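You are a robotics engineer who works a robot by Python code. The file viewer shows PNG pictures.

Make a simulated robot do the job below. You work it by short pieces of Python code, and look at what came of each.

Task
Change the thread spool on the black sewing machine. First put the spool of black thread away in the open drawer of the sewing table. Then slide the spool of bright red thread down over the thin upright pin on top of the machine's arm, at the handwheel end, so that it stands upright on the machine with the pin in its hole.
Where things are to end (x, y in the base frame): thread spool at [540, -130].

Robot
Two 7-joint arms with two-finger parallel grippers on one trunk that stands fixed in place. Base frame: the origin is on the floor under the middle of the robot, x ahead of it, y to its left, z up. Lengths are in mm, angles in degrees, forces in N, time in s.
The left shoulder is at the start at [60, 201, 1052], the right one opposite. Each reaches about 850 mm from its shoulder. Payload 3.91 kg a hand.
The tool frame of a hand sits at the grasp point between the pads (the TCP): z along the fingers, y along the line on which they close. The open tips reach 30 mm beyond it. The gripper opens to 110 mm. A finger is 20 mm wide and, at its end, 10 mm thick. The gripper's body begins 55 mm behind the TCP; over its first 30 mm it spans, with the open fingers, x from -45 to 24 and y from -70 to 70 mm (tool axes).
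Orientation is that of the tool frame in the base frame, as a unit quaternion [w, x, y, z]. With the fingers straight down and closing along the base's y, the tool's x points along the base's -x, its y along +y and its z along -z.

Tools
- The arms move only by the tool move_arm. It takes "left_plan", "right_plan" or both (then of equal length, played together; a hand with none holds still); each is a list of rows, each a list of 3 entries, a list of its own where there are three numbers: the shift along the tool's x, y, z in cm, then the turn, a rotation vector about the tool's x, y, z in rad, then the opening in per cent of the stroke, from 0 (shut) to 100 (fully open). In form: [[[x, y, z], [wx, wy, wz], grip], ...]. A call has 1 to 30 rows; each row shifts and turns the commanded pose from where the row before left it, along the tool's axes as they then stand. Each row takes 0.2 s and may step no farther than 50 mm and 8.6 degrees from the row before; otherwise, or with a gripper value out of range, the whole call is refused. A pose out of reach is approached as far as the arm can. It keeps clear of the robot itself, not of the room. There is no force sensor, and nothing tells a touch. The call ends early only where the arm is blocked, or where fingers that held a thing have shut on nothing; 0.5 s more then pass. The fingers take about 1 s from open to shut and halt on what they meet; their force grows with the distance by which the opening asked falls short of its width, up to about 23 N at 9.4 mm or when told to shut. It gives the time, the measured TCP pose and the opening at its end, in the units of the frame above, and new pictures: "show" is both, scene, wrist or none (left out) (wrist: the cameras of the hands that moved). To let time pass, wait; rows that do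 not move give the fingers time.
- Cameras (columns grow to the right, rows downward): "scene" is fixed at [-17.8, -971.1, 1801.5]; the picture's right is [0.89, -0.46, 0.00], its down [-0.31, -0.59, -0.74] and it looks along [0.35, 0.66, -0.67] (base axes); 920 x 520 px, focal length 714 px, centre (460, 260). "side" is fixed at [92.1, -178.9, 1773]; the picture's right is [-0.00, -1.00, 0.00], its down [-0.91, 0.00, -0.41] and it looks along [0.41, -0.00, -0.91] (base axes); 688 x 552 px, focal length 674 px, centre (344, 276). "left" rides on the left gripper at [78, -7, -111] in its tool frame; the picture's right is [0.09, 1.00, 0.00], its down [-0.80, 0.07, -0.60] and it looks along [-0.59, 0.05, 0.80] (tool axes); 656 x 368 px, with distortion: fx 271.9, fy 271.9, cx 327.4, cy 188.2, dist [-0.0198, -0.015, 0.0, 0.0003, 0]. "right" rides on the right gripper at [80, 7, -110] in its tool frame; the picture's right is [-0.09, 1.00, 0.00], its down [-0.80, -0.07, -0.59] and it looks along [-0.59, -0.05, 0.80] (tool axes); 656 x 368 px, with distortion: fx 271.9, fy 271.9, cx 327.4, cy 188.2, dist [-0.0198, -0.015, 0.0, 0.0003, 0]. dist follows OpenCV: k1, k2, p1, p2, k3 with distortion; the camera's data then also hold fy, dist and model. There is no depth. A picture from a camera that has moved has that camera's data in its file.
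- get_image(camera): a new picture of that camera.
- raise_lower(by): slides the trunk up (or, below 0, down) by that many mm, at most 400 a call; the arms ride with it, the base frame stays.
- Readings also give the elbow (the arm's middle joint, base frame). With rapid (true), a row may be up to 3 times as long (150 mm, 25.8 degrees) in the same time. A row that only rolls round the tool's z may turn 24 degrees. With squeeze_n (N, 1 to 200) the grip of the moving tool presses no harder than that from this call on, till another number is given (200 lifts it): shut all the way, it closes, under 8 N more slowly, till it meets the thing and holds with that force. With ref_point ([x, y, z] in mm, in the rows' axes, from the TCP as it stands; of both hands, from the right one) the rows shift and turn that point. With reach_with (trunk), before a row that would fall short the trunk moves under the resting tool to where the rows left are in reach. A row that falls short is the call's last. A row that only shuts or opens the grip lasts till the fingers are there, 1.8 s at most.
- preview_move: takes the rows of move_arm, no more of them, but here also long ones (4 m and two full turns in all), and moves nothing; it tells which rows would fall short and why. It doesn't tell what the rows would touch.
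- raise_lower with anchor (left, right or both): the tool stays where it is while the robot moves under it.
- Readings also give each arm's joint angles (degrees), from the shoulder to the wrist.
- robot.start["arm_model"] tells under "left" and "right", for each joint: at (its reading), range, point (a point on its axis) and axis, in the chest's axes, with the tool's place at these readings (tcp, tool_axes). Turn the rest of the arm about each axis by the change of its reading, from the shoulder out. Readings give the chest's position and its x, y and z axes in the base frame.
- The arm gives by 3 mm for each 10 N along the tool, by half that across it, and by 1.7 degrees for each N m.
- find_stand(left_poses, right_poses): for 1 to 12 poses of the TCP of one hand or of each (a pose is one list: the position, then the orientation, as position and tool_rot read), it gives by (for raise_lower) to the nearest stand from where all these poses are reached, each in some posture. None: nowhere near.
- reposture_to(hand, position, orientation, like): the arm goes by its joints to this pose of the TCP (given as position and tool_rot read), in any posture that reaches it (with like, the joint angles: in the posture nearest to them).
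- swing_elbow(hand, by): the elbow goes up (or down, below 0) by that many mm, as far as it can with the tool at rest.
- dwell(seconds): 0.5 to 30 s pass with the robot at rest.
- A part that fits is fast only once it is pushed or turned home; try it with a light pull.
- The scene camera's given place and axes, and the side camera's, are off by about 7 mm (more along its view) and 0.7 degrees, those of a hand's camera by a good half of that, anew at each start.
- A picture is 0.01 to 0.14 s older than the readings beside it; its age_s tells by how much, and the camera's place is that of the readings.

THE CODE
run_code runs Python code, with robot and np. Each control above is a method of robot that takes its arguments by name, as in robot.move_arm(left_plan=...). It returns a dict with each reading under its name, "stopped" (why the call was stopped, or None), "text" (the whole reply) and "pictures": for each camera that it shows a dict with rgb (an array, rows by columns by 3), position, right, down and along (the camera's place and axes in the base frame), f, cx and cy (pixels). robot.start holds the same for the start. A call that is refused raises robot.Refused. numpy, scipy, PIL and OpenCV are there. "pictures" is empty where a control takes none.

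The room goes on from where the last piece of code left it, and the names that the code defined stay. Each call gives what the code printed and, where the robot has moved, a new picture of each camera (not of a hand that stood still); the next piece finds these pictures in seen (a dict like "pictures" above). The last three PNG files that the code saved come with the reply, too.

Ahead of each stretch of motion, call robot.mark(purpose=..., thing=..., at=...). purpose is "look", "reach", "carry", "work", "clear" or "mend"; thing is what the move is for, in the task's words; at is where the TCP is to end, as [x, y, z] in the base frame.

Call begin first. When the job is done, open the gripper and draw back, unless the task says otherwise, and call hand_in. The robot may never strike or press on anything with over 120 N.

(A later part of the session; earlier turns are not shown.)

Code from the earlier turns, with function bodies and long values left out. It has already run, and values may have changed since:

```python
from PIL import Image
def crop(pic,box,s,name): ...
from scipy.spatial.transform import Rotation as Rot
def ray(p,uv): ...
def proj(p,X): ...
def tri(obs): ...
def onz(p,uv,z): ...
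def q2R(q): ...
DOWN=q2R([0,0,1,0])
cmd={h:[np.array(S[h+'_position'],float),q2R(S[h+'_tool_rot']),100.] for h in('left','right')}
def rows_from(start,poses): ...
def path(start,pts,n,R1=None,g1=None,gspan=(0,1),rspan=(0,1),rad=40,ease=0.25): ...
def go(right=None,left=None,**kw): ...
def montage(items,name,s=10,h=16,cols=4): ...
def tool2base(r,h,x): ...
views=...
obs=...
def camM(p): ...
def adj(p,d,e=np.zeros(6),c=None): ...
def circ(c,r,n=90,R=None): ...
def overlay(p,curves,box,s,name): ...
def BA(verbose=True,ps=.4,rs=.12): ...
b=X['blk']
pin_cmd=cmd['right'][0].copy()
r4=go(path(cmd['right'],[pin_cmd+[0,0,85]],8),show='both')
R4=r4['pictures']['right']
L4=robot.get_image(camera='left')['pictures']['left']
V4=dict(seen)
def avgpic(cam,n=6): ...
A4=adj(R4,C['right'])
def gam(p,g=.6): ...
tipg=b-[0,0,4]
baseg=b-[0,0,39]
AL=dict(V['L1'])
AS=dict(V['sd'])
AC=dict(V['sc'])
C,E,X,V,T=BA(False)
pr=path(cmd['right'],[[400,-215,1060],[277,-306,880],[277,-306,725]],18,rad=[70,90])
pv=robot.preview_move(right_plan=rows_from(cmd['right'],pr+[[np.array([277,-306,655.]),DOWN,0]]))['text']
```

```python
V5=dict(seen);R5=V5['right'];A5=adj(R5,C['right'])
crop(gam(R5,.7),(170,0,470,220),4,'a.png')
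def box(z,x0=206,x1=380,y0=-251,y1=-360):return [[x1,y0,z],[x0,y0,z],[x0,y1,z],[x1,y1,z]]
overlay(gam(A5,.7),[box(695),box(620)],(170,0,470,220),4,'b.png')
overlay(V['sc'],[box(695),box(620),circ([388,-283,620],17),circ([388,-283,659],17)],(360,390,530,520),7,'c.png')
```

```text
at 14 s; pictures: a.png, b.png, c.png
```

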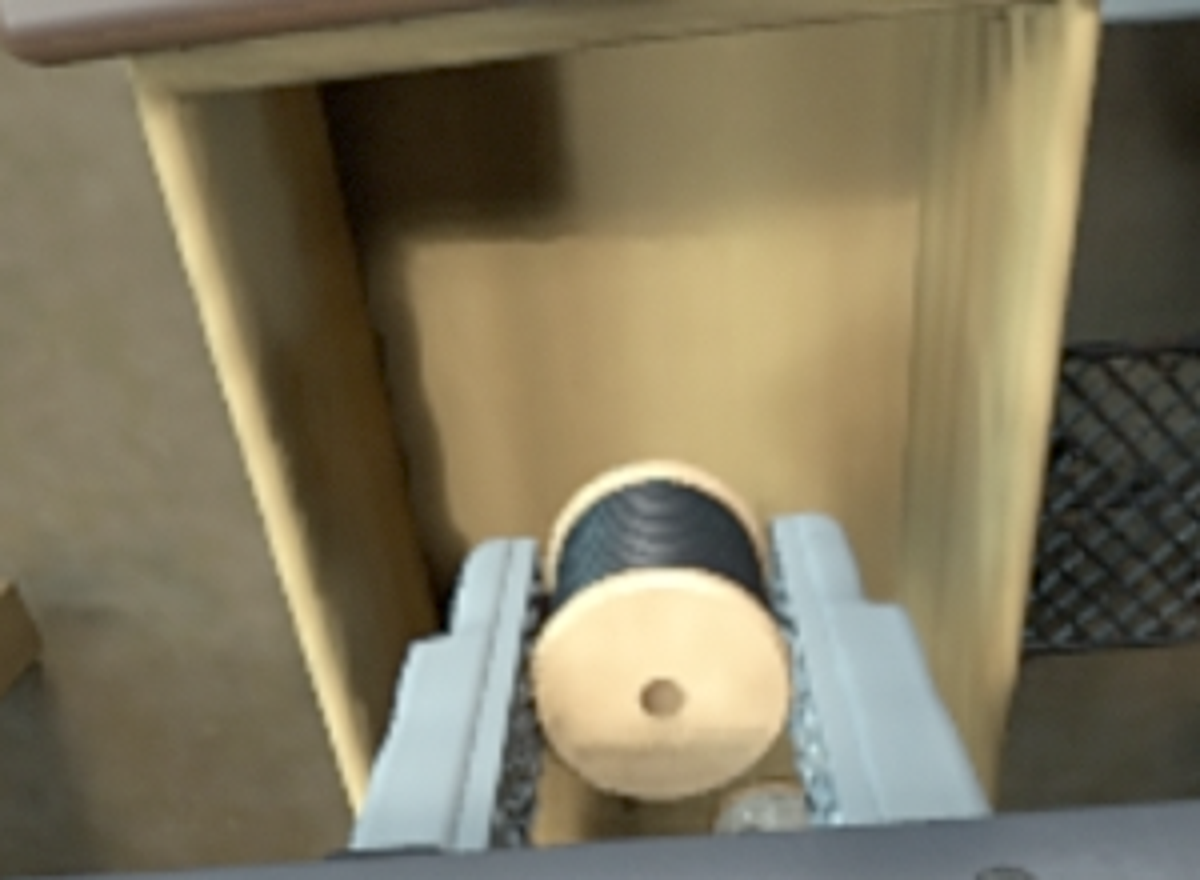

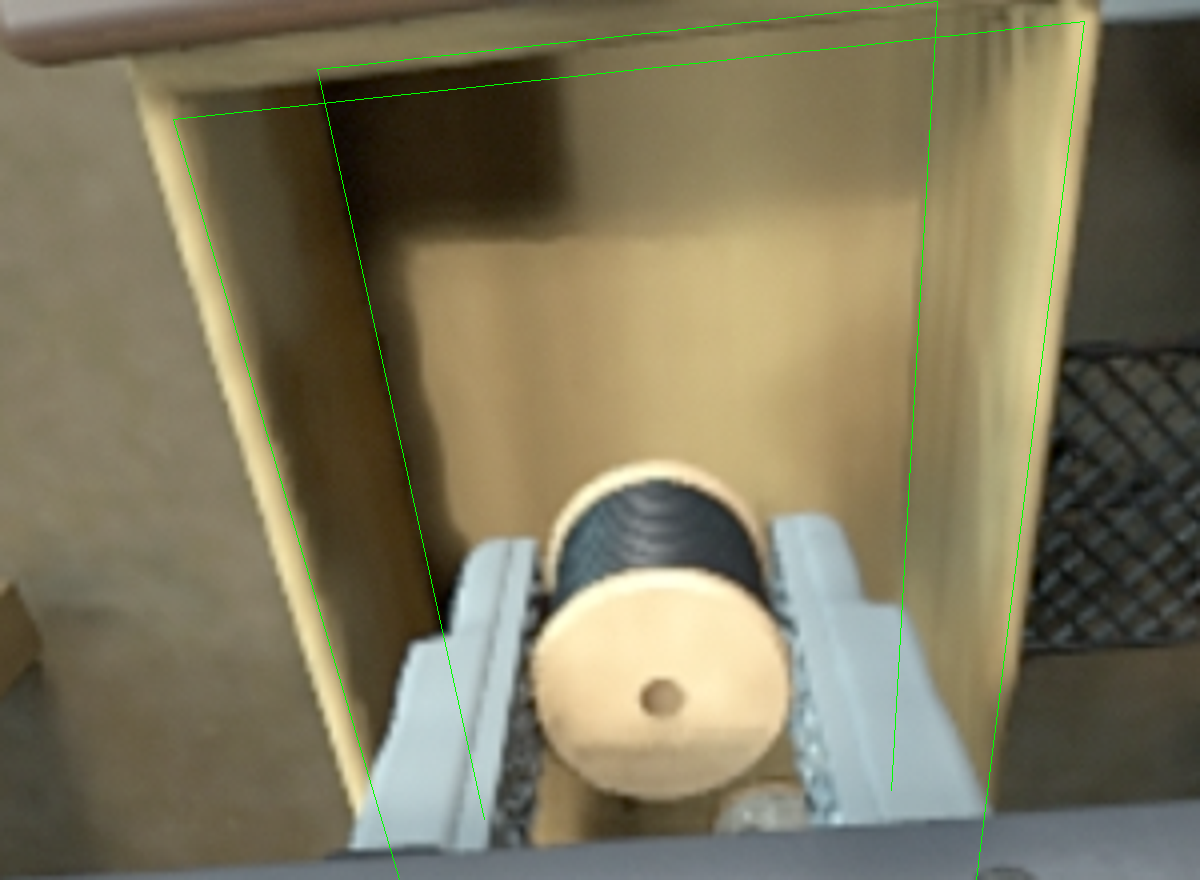

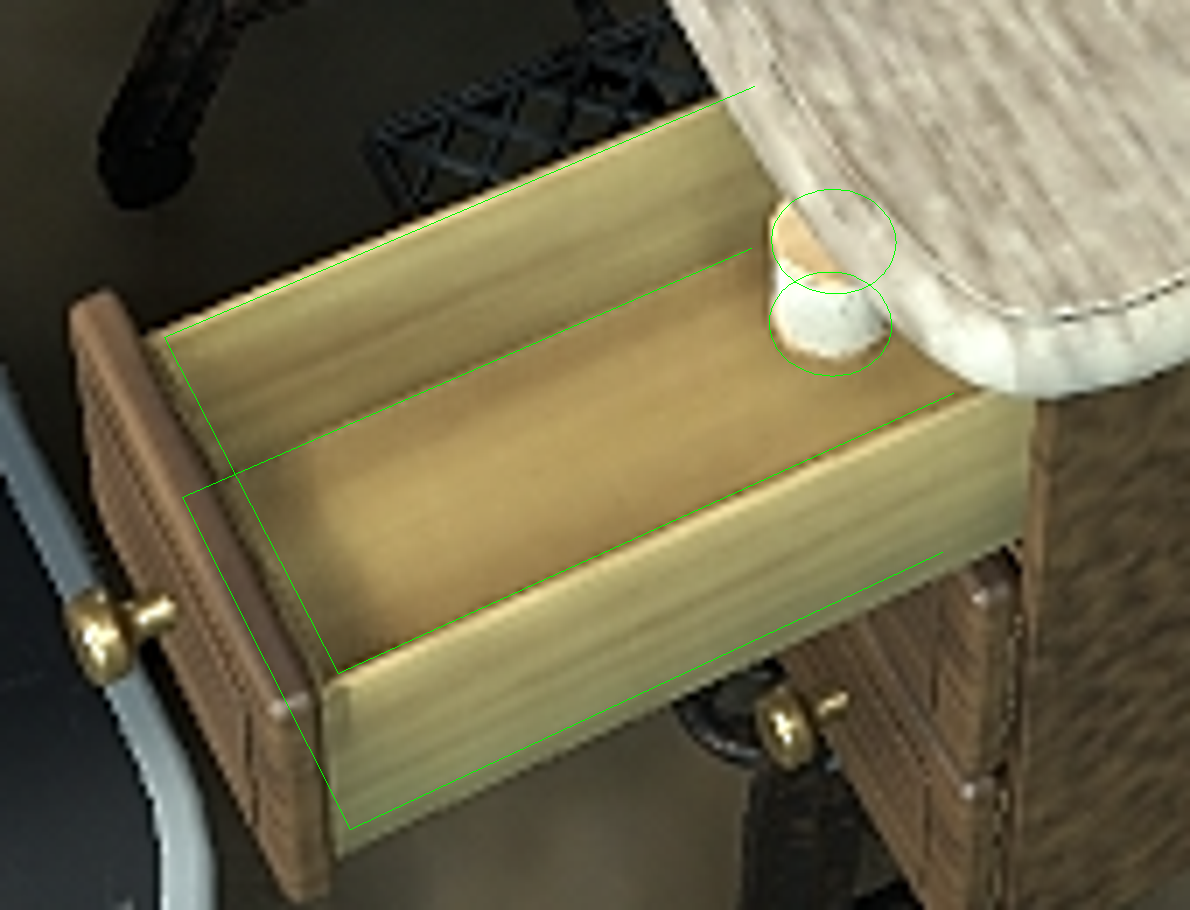

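```python
r6=go(path(cmd['right'],[[277,-306,656]],8,ease=.4),show='both')
R6=r6['pictures']['right']
crop(gam(R6,.8),(270,90,400,210),7,'a.png');crop(r6['pictures']['scene'],(360,390,530,520),7,'b.png')
```

```text
stopped None t 15.8 R [276.3, -305.8, 660.7] [0.0, 0.0, 1.0, -0.001] 33.5 cmd [ 277. -306.  656.] J [49.5, 60.6, 13.2, 124.7, -124.9, 31.9, 81.7] chest [0.9, 0.4, 1052.4]
at 16 s; pictures: scene, right, side, a.png, b.png
```

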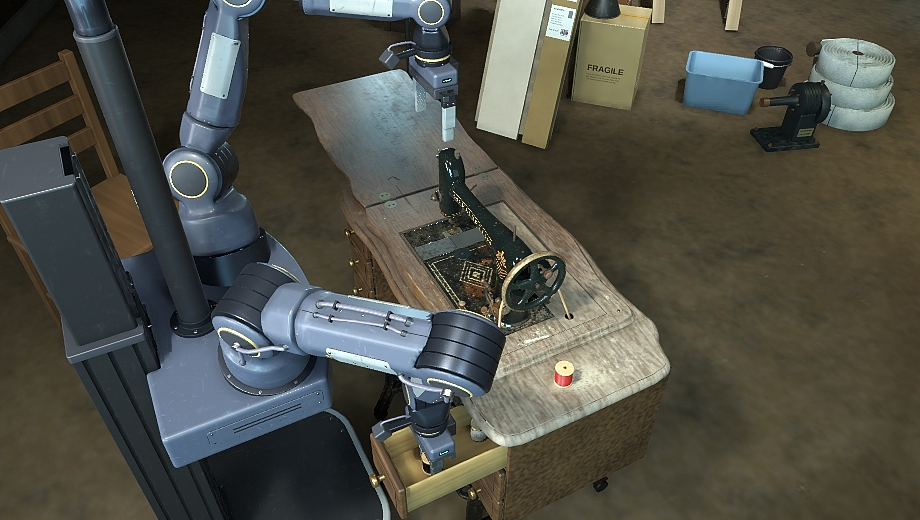

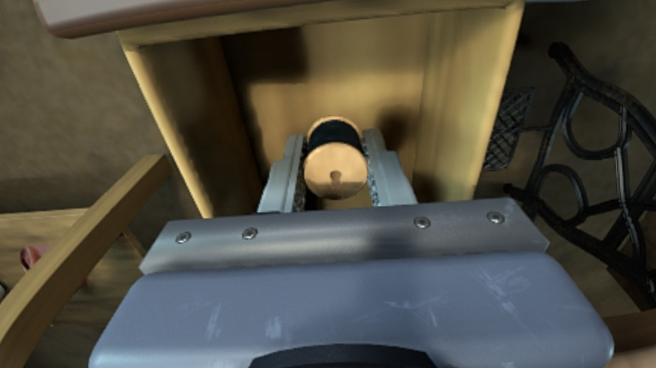

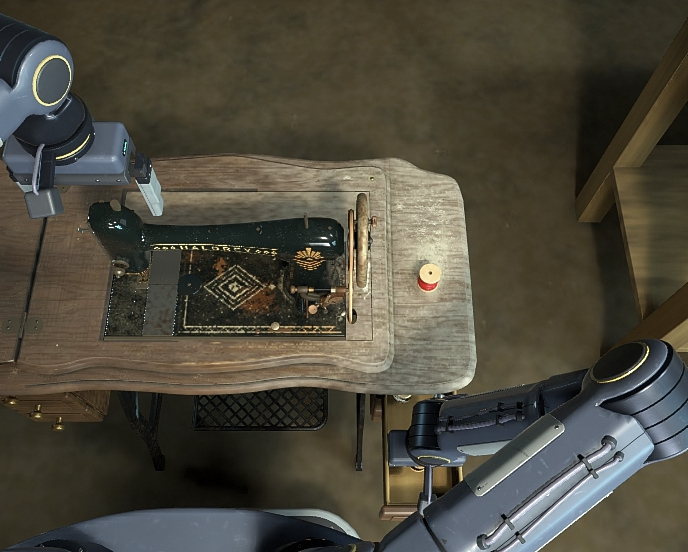

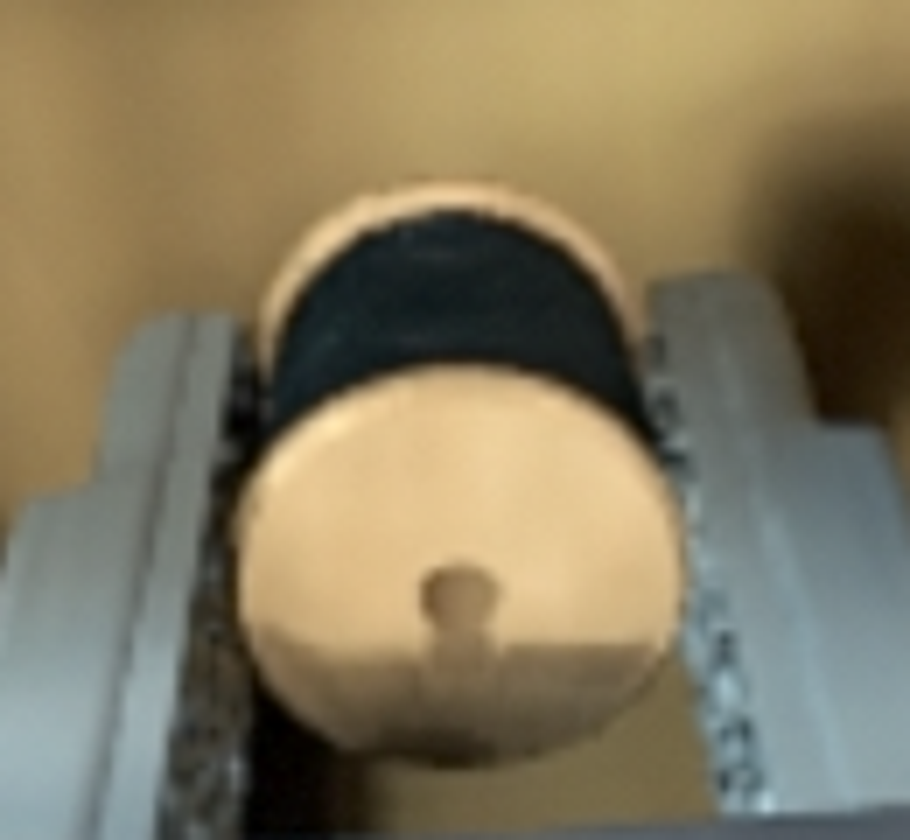

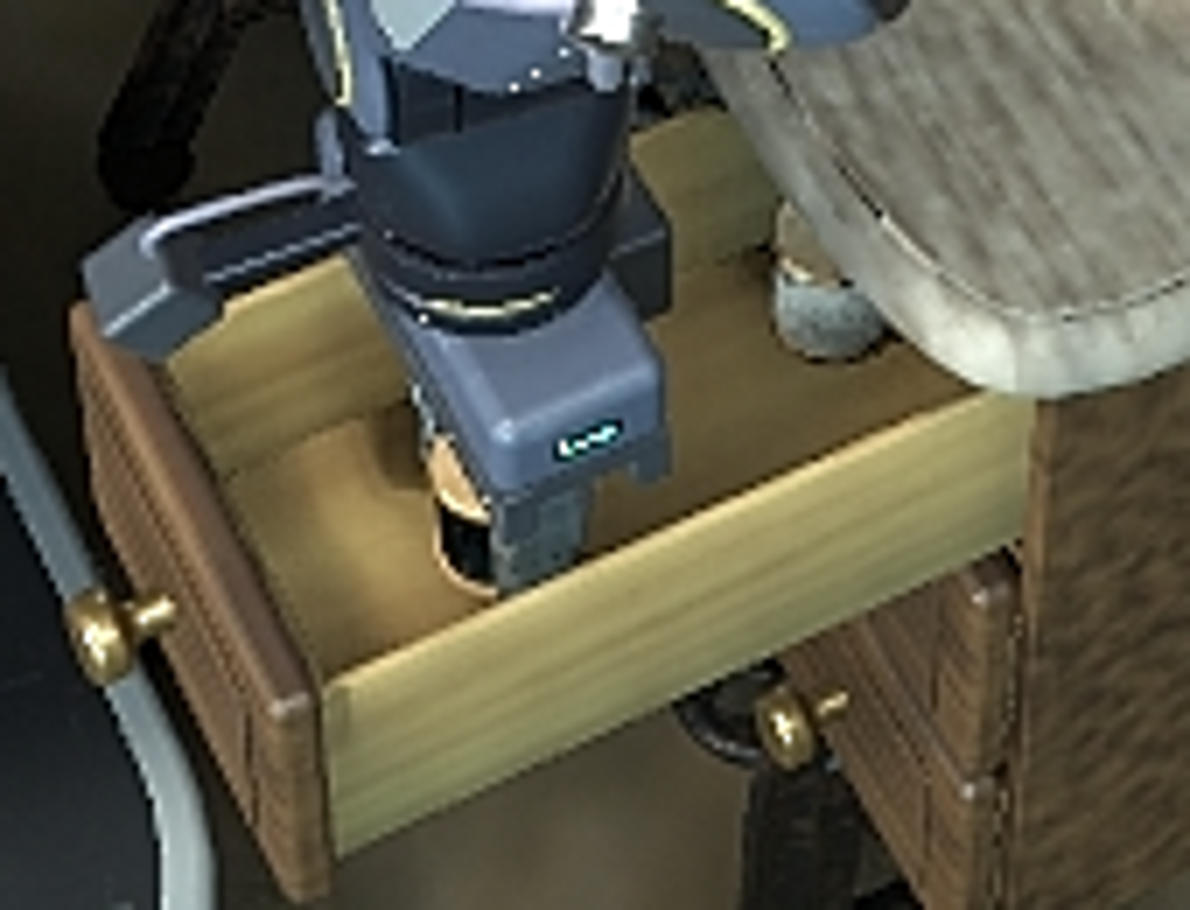

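```python
kn=tri([(V['sc'],(440+540/5,190+423/5)),(V['sd'],(270+535/5,180+206/5))]);print('wheel knob',kn)
assert kn[0][1]>-238
p,R,g=cmd['right']
robot.mark(purpose='clear',thing='spool of black thread',at=[277,-306,750])
op=[p+[0,0,2],R,48]
r7=go([op]+path(op,[[277,-306,750]],5,ease=.2),show='both')
```

```text
wheel knob (array([ 551.5, -228.4,  937. ]), [array([ 0.4, -0.3]), array([-0.1,  0.6])])
stopped None t 17.5 R [278.6, -306.6, 752.6] [0.0, 0.0, 1.0, 0.0] 53.0 cmd [ 277. -306.  750.] J [41.4, 40.8, 11.4, 133.6, -102.3, 24.6, 67.5] chest [1.2, 0.1, 1052.1]
at 17 s; pictures: scene, right, side
```

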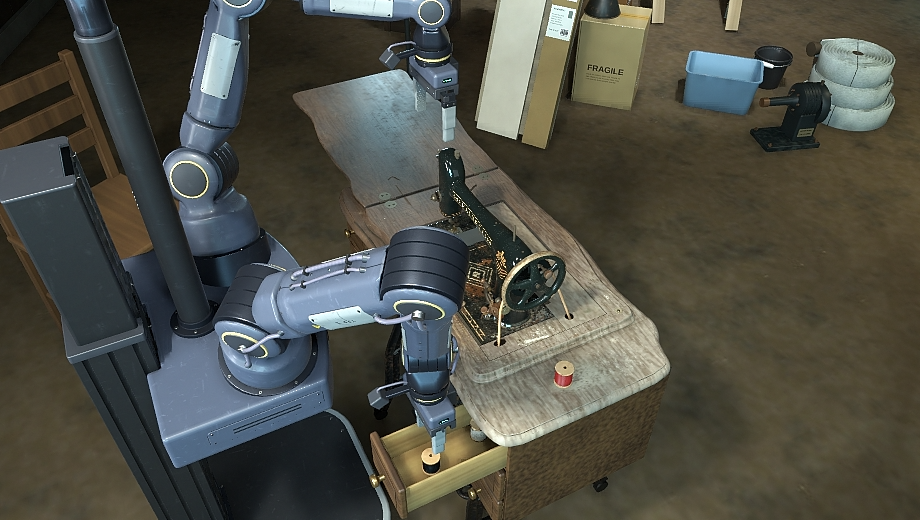

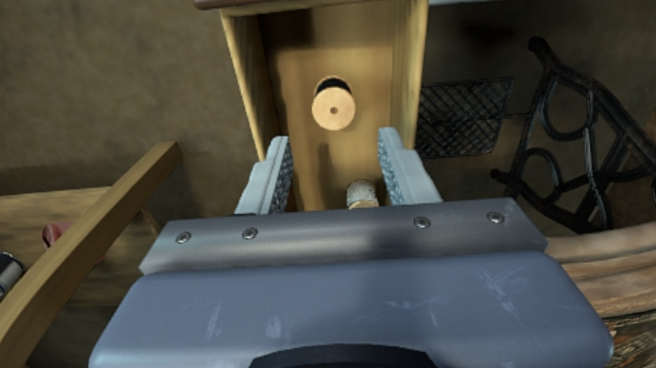

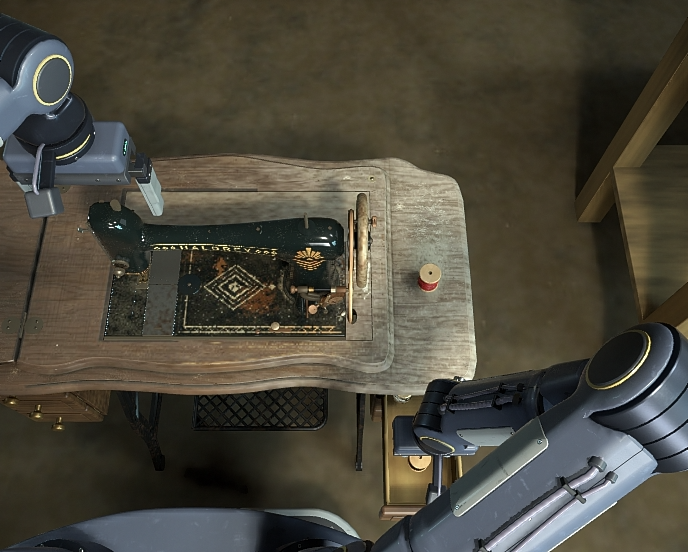

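```python
pr=path(cmd['right'],[[285,-310,850],[520,-323,865],[544.5,-322,838]],13,g1=54,rad=[60,30])
pv=robot.preview_move(right_plan=rows_from(cmd['right'],pr+[[np.array([544.5,-322,775.]),DOWN,54]]))['text'];print(pv)
assert 'every row is in reach' in pv
robot.mark(purpose='reach',thing='spool of bright red thread',at=[544,-321,779])
r8=go(pr,show='both')
R8=r8['pictures']['right'];A8=adj(R8,C['right']);rd=X['red']
overlay(A8,[circ(rd,17),circ(rd,3),circ(rd-[0,0,39],17)],(270,70,400,190),8,'a.png')
montage([(R8,proj(A8,X[k])) for k in('red','belt')],'b.png')
```

```text
every row is in reach
stopped None t 20.5 R [544.1, -320.8, 840.8] [0.0, 0.0, 1.0, -0.002] 58.4 cmd [ 544.5 -322.   838. ] J [29.4, 50.4, 26.8, 80.4, -48.9, 58.6, 16.7] chest [2.2, -1.0, 1050.7]
at 21 s; pictures: scene, right, side, a.png, b.png
```

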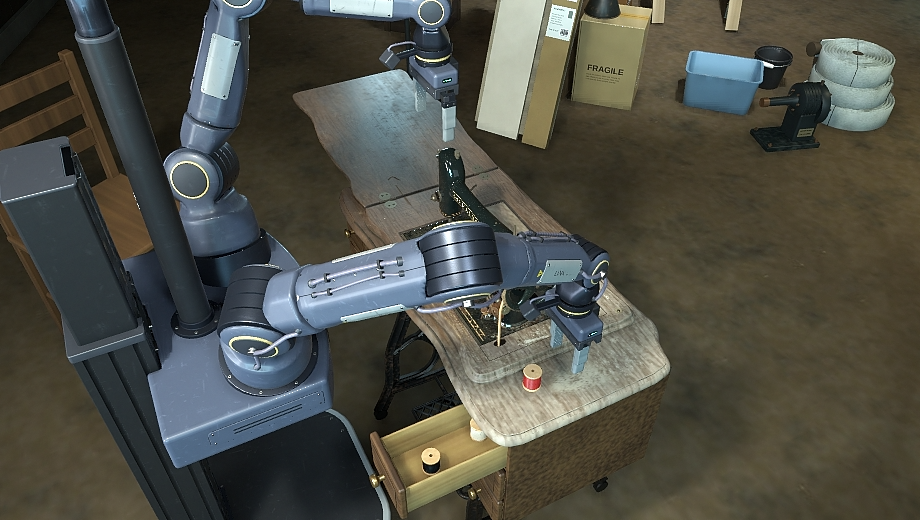

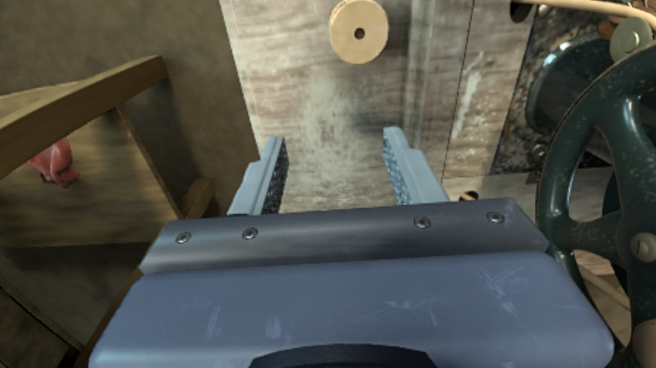

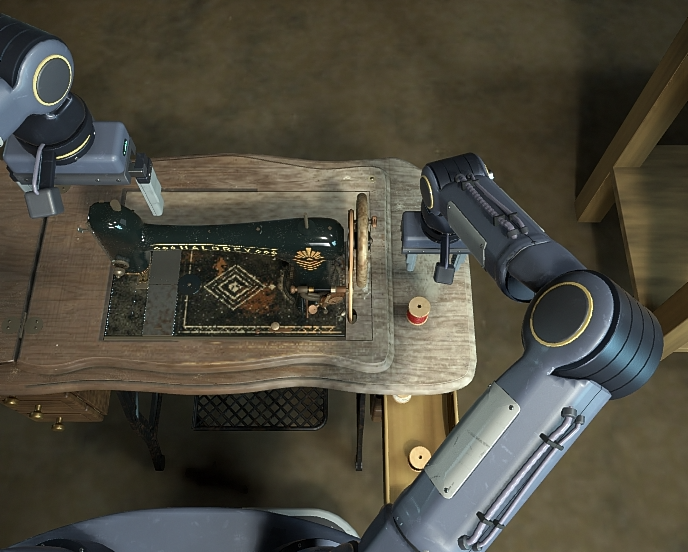

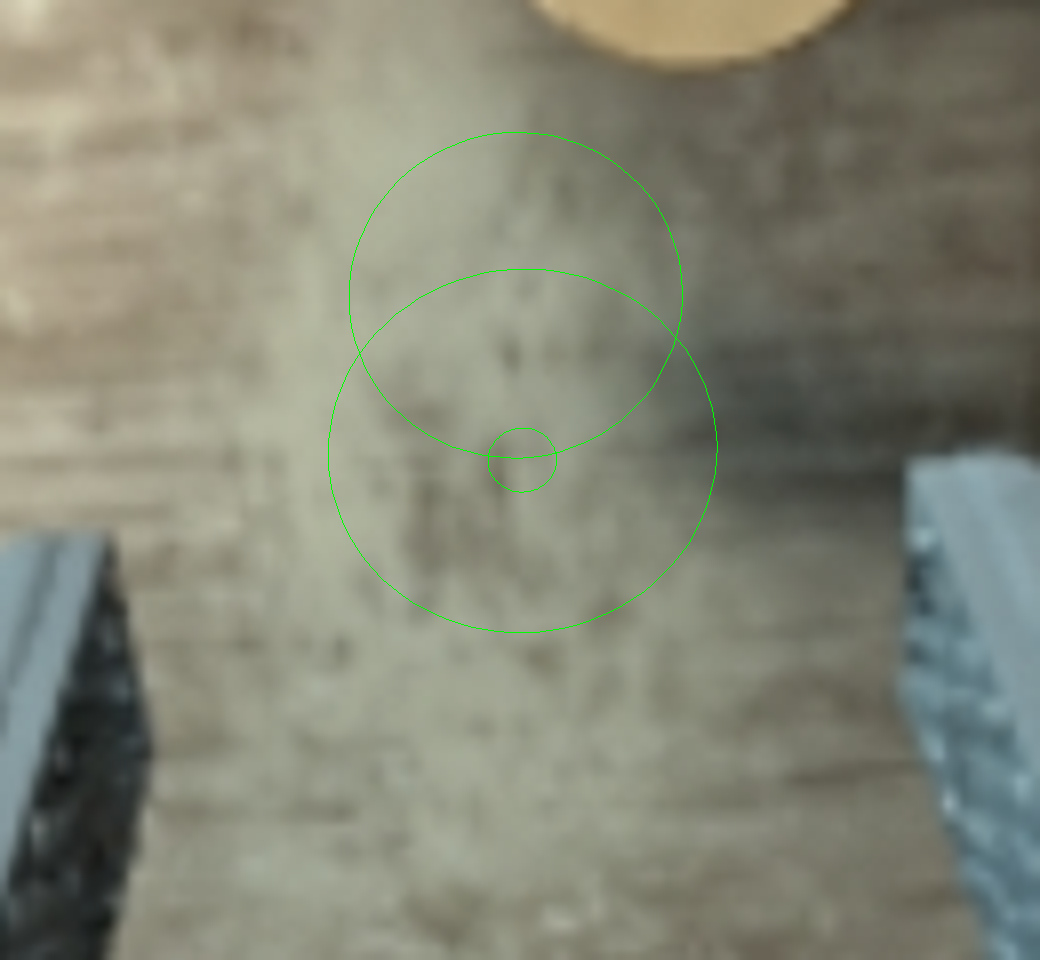

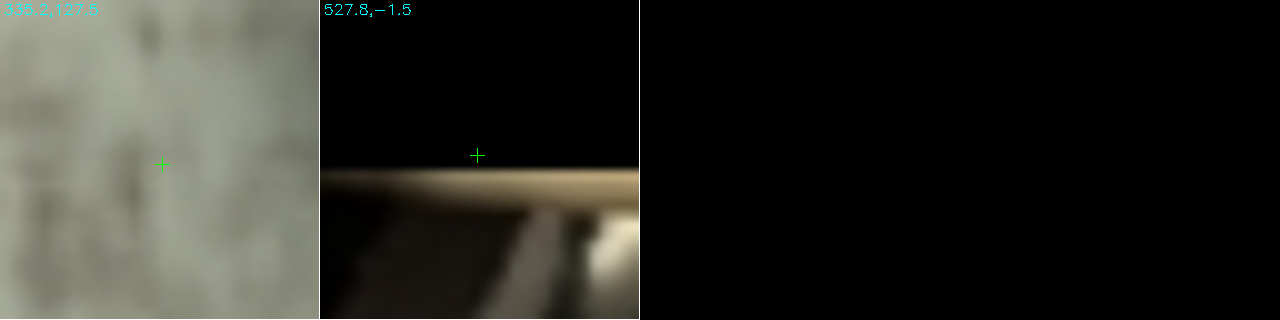

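```python
V8=dict(seen)
def fx(name,p): q=dict(V[name]);q['rgb']=p['rgb'];return q
sc8,sd8=fx('sc',robot.get_image(camera='scene')['pictures']['scene']),fx('sd',robot.get_image(camera='side')['pictures']['side'])
R8b=robot.get_image(camera='right')['pictures']['right'];L8=fx('L1',robot.get_image(camera='left')['pictures']['left'])
montage([(R8,(359,33)),(R8b,(359,33)),(sc8,(533,370.5)),(sd8,(419.5,306)),(gam(L8),proj(L8,X['pin'])),(gam(sd8),proj(sd8,X['pin'])),(sd8,obs['stud']['sd'])],'a.png')
print(tri([(A8,(359,33)),(sc8,(533,370.5)),(sd8,(419.5,306))]))
crop(sd8,(330,180,490,350),6,'b.png');crop(sc8,(480,270,630,410),6,'c.png')
```

```text
(array([ 486.9, -301.8,  784.2]), [array([ 2.5, -0.4]), array([0. , 0.3]), array([ 0.7, -0.2])])
at 21 s; pictures: a.png, b.png, c.png
```

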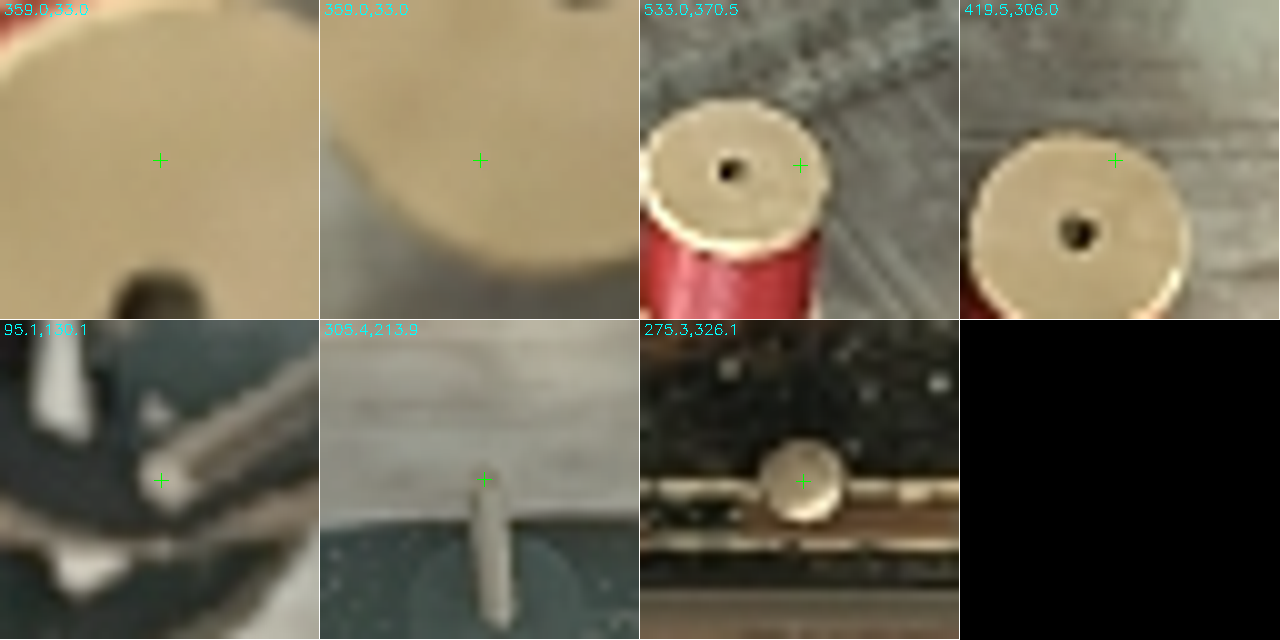

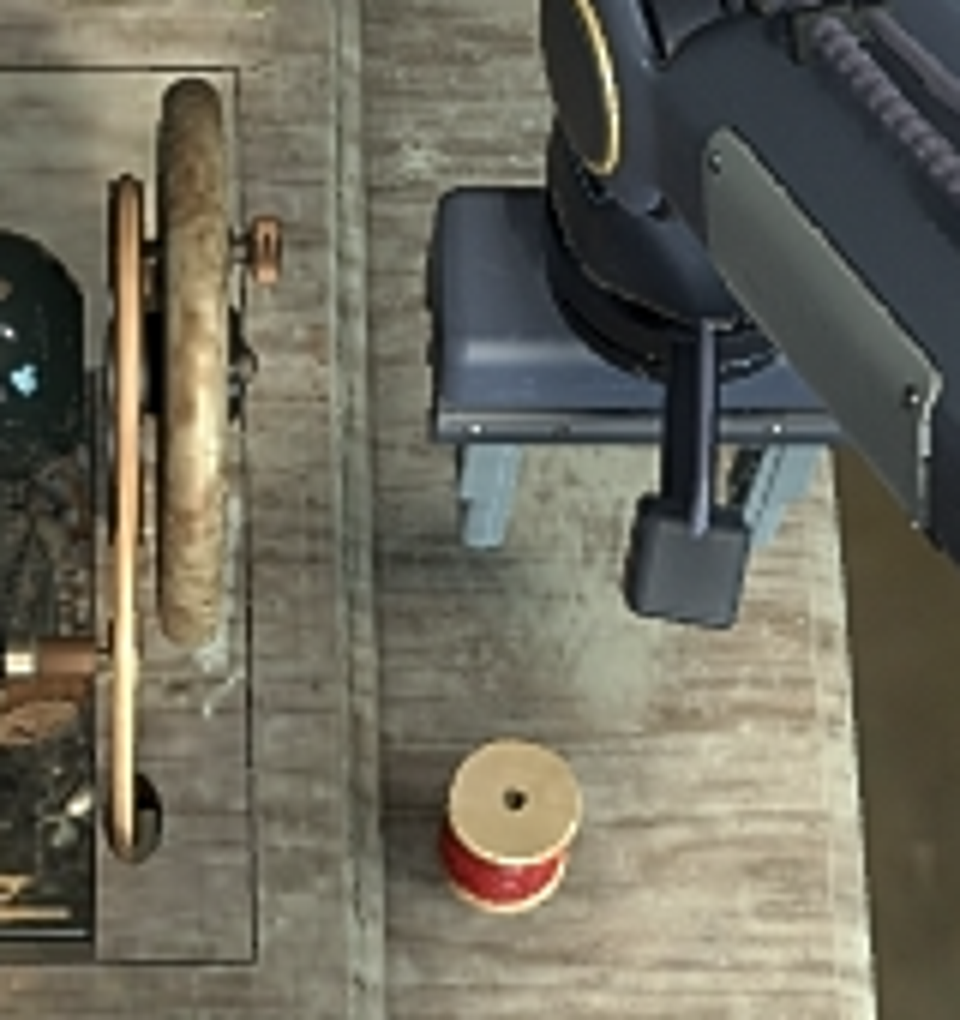

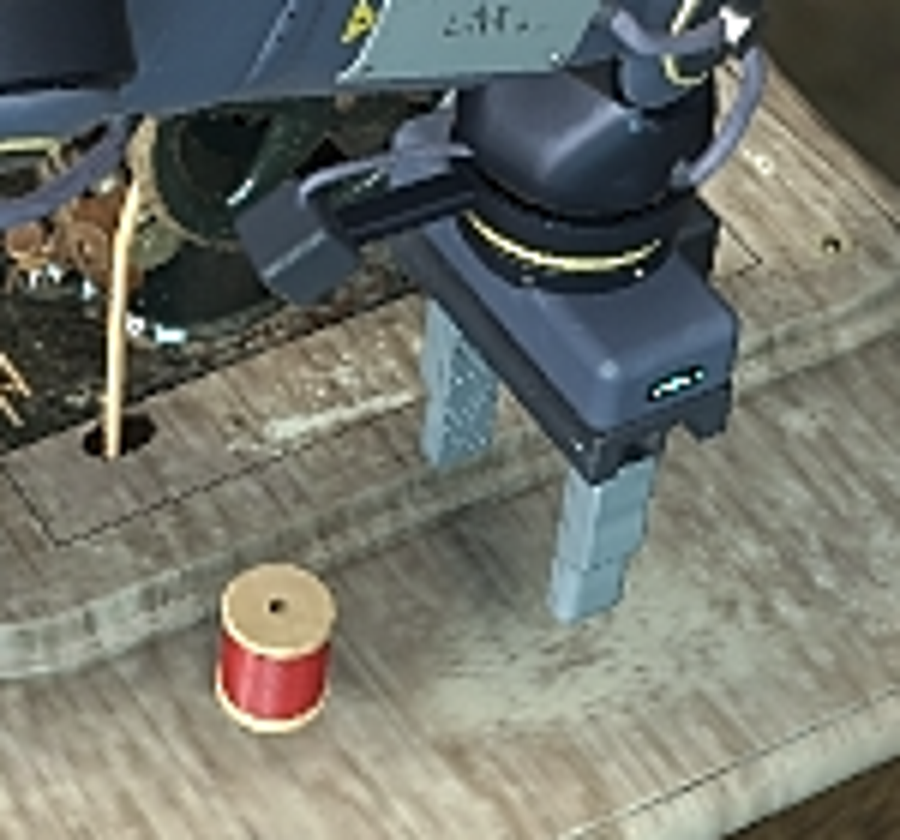

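```python
def pic(c): return robot.get_image(camera=c)['pictures'][c]
a1=(fx('sc',pic('scene')),fx('sd',pic('side')),adj(pic('right'),C['right']))
r8b=robot.dwell(seconds=0.5);print(r8b['t'],r8b['right_position'])
a2=(fx('sc',pic('scene')),fx('sd',pic('side')),adj(pic('right'),C['right']))
g=[(526,371),(415.8,313.3),(368.5,14)]
montage(list(zip(a1,g))+list(zip(a2,g)),'a.png',cols=3)
Image.fromarray(a2[2]['rgb']).save('b.png')
```

```text
21.3 [544.0, -321.0, 841.1]
at 21 s; pictures: scene, side, a.png, b.png
```

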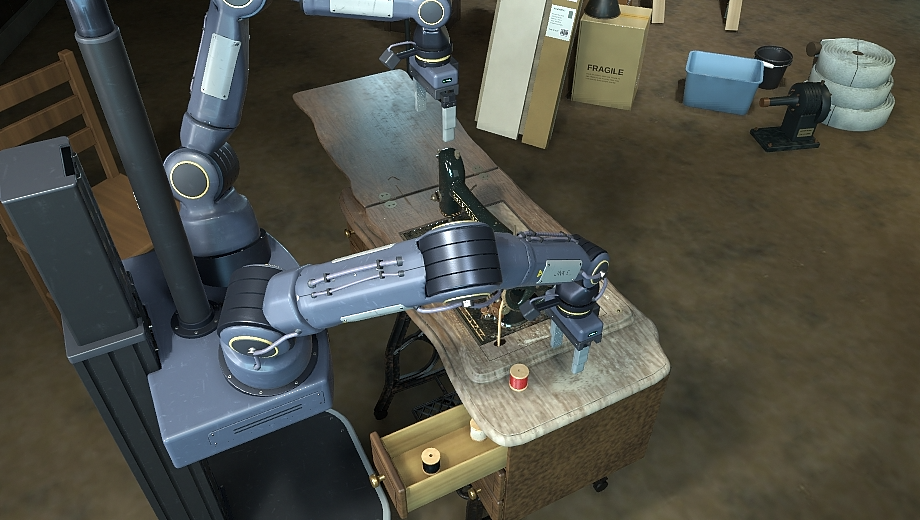

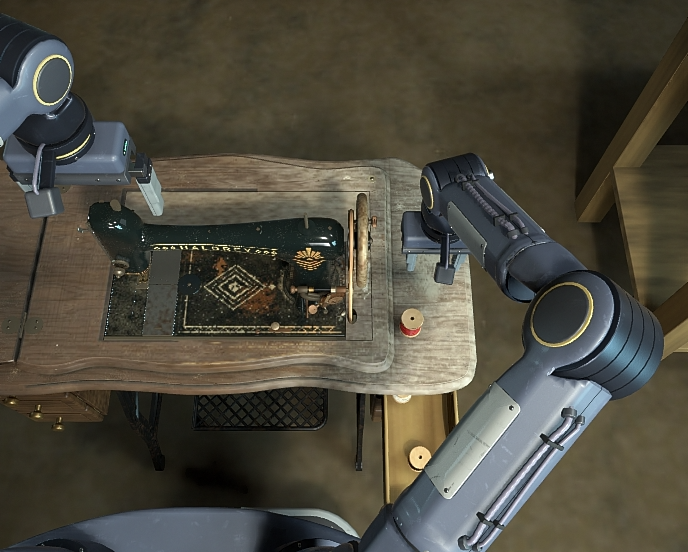

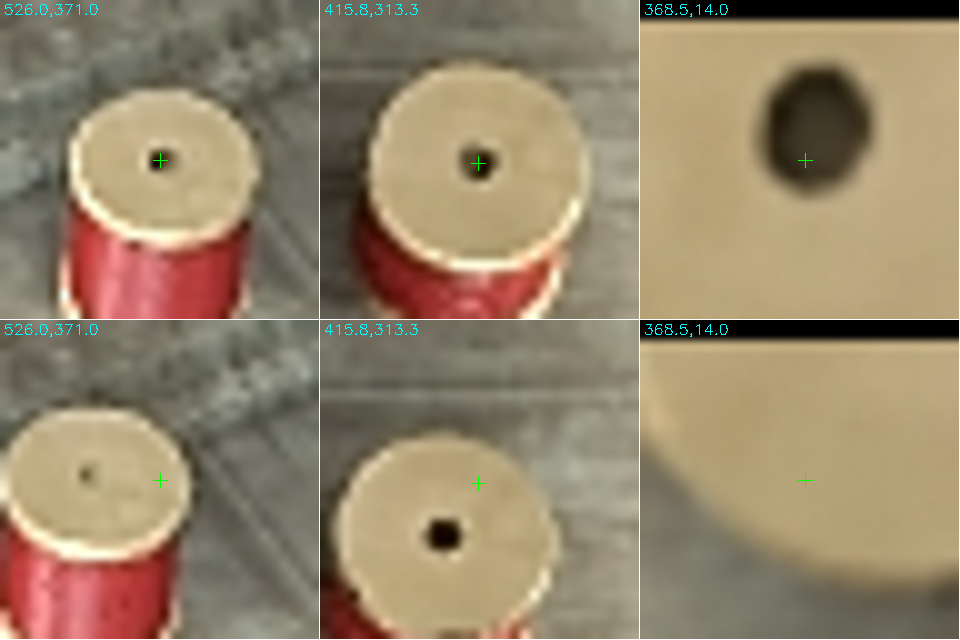

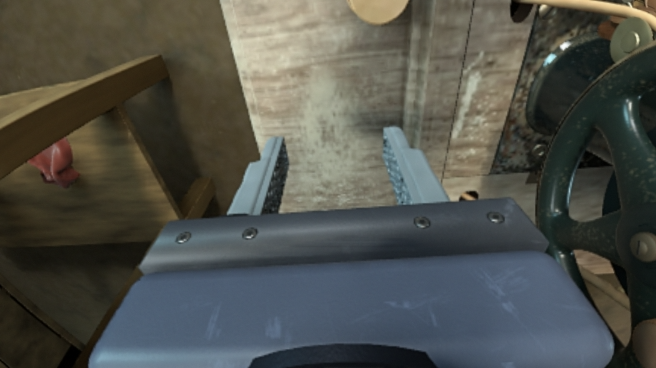

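```python
r8c=robot.dwell(seconds=1.0);print(r8c['t'],r8c['right_position'])
a3=(fx('sc',pic('scene')),fx('sd',pic('side')),adj(pic('right'),C['right']))
g=[(518.6,370.4),(412.3,318.5),(378,10)]
montage(list(zip(a2,g))+list(zip(a3,g)),'a.png',cols=3)
print(tri(list(zip(a3[:2],g[:2]))))
crop(a3[1],(330,180,490,350),6,'b.png');crop(a3[0],(470,290,600,410),7,'c.png')
```

```text
22.3 [544.0, -321.0, 841.0]
(array([ 465. , -288.5,  783.8]), [array([ 0.4, -0.2]), array([-0.1,  0.5])])
at 22 s; pictures: scene, side, a.png, b.png, c.png
```

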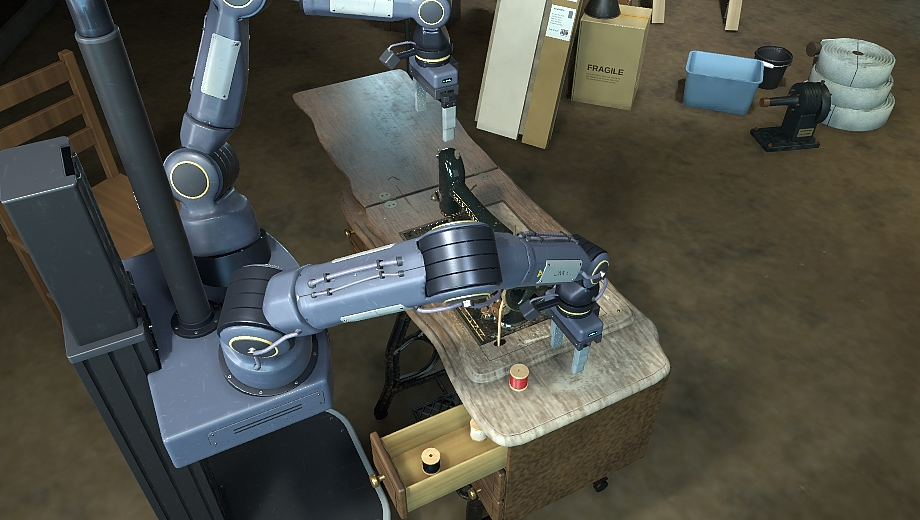

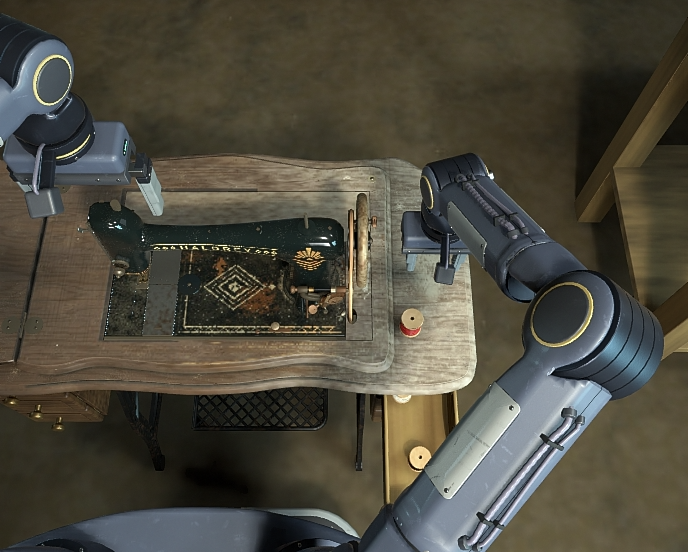

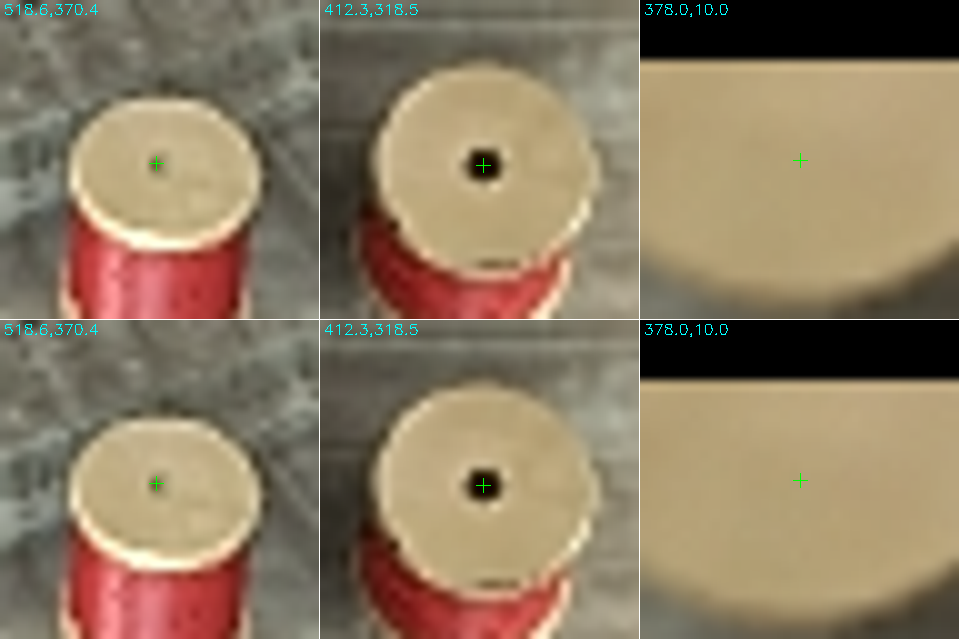

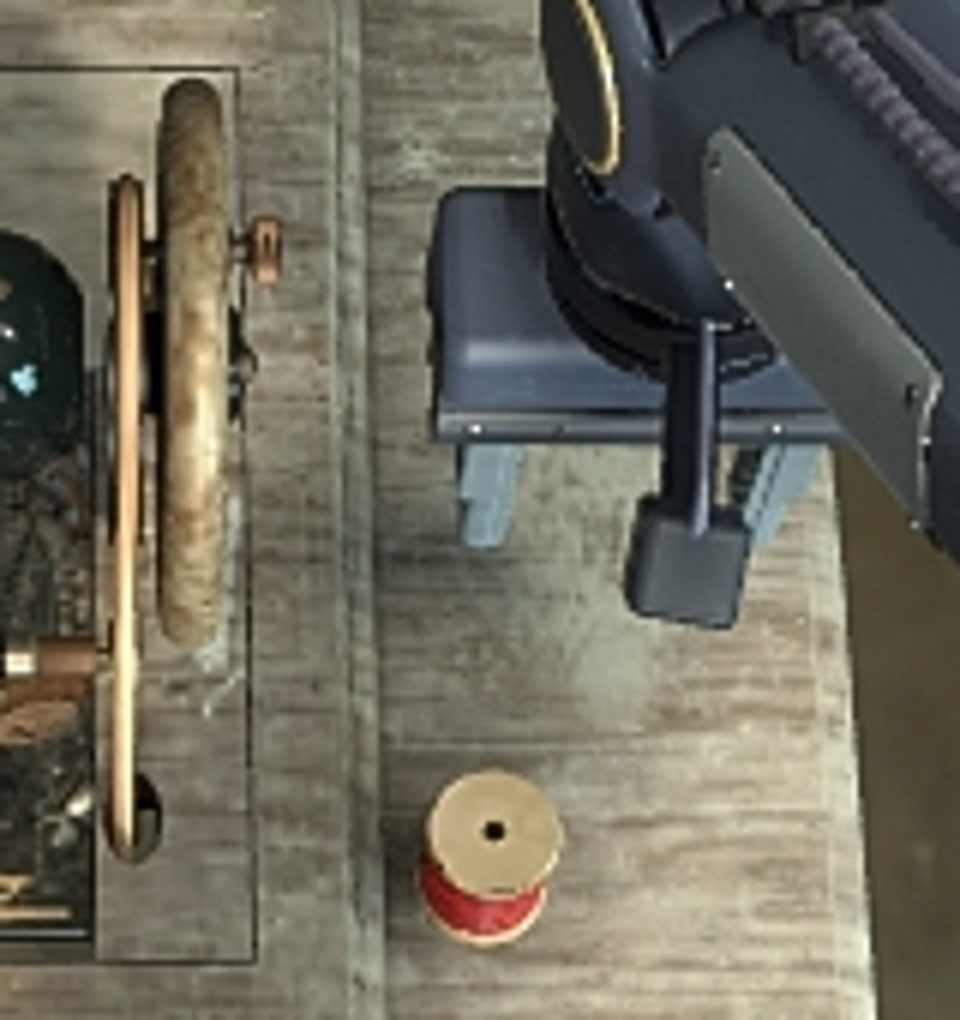

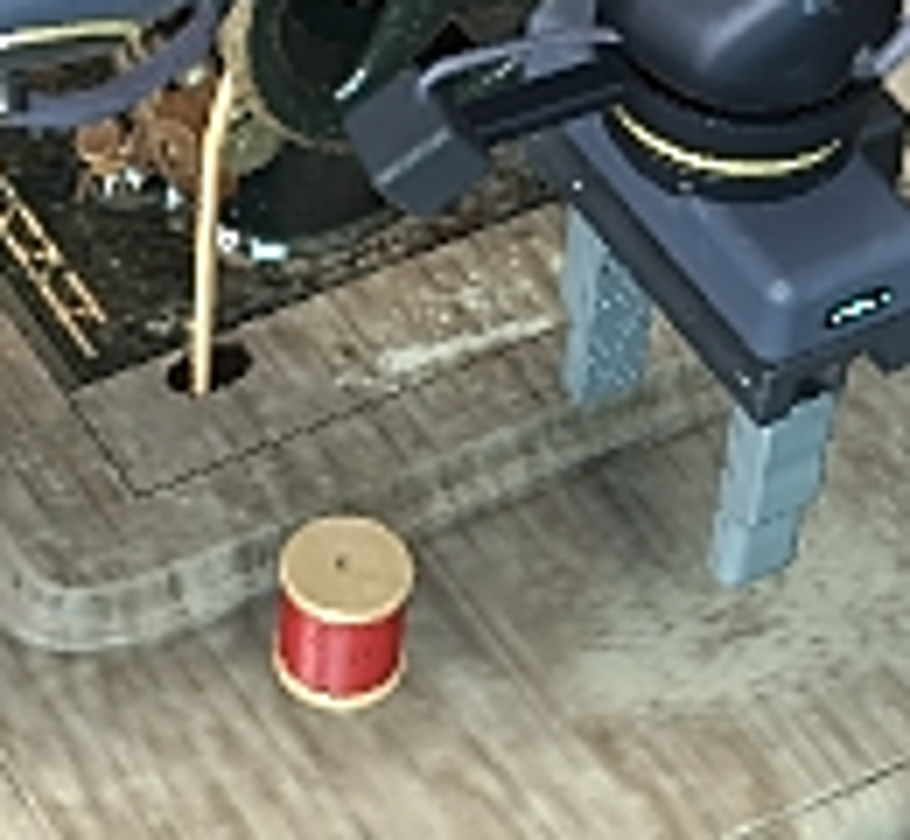

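```python
rd=(onz(a3[1],(412.3,318.5),783)+onz(a3[0],(518.9,370.8),783))/2;print(rd,onz(a3[1],(412.3,318.5),783),onz(a3[0],(518.9,370.8),783),'step',onz(a3[1],(393.7,330),744))
YAW=Rot.from_euler('z',80,degrees=True)*DOWN
pr=path(cmd['right'],[[492,-324,840],[rd[0]+.5,rd[1]-1,828]],14,YAW,g1=48,rad=30,ease=.2,rspan=(0,.9))
print(max(np.degrees(np.linalg.norm(r[1])) for r in rows_from(cmd['right'],pr)))
pv=robot.preview_move(right_plan=rows_from(cmd['right'],pr+[[np.array([rd[0],rd[1],775.]),YAW,48]]))['text'];print(pv)
assert 'every row is in reach' in pv
robot.mark(purpose='reach',thing='spool of bright red thread',at=[465,-289,779])
r9=go(pr,show='both')
R9=r9['pictures']['right'];A9=adj(R9,C['right'])
overlay(A9,[circ(rd,17),circ(rd,3),circ(rd-[0,0,39],17)],(270,70,400,190),8,'a.png')
```

```text
[ 465.33362492 -288.93247769  783.        ] [ 466.17375041 -288.73041638  783.        ] [ 464.49349943 -289.13453901  783.        ] step [ 461.35483295 -262.50983568  744.        ]
7.926397735314942
every row is in reach
stopped None t 25.3 R [464.1, -290.7, 826.9] [0.0, -0.642, 0.767, 0.001] 52.6 cmd [ 465.8 -289.9  828. ] J [39.8, 46.7, 38.3, 101.4, -62.4, 54.7, -46.7] chest [2.0, -1.0, 1051.0]
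at 25 s; pictures: scene, right, side, a.png
```

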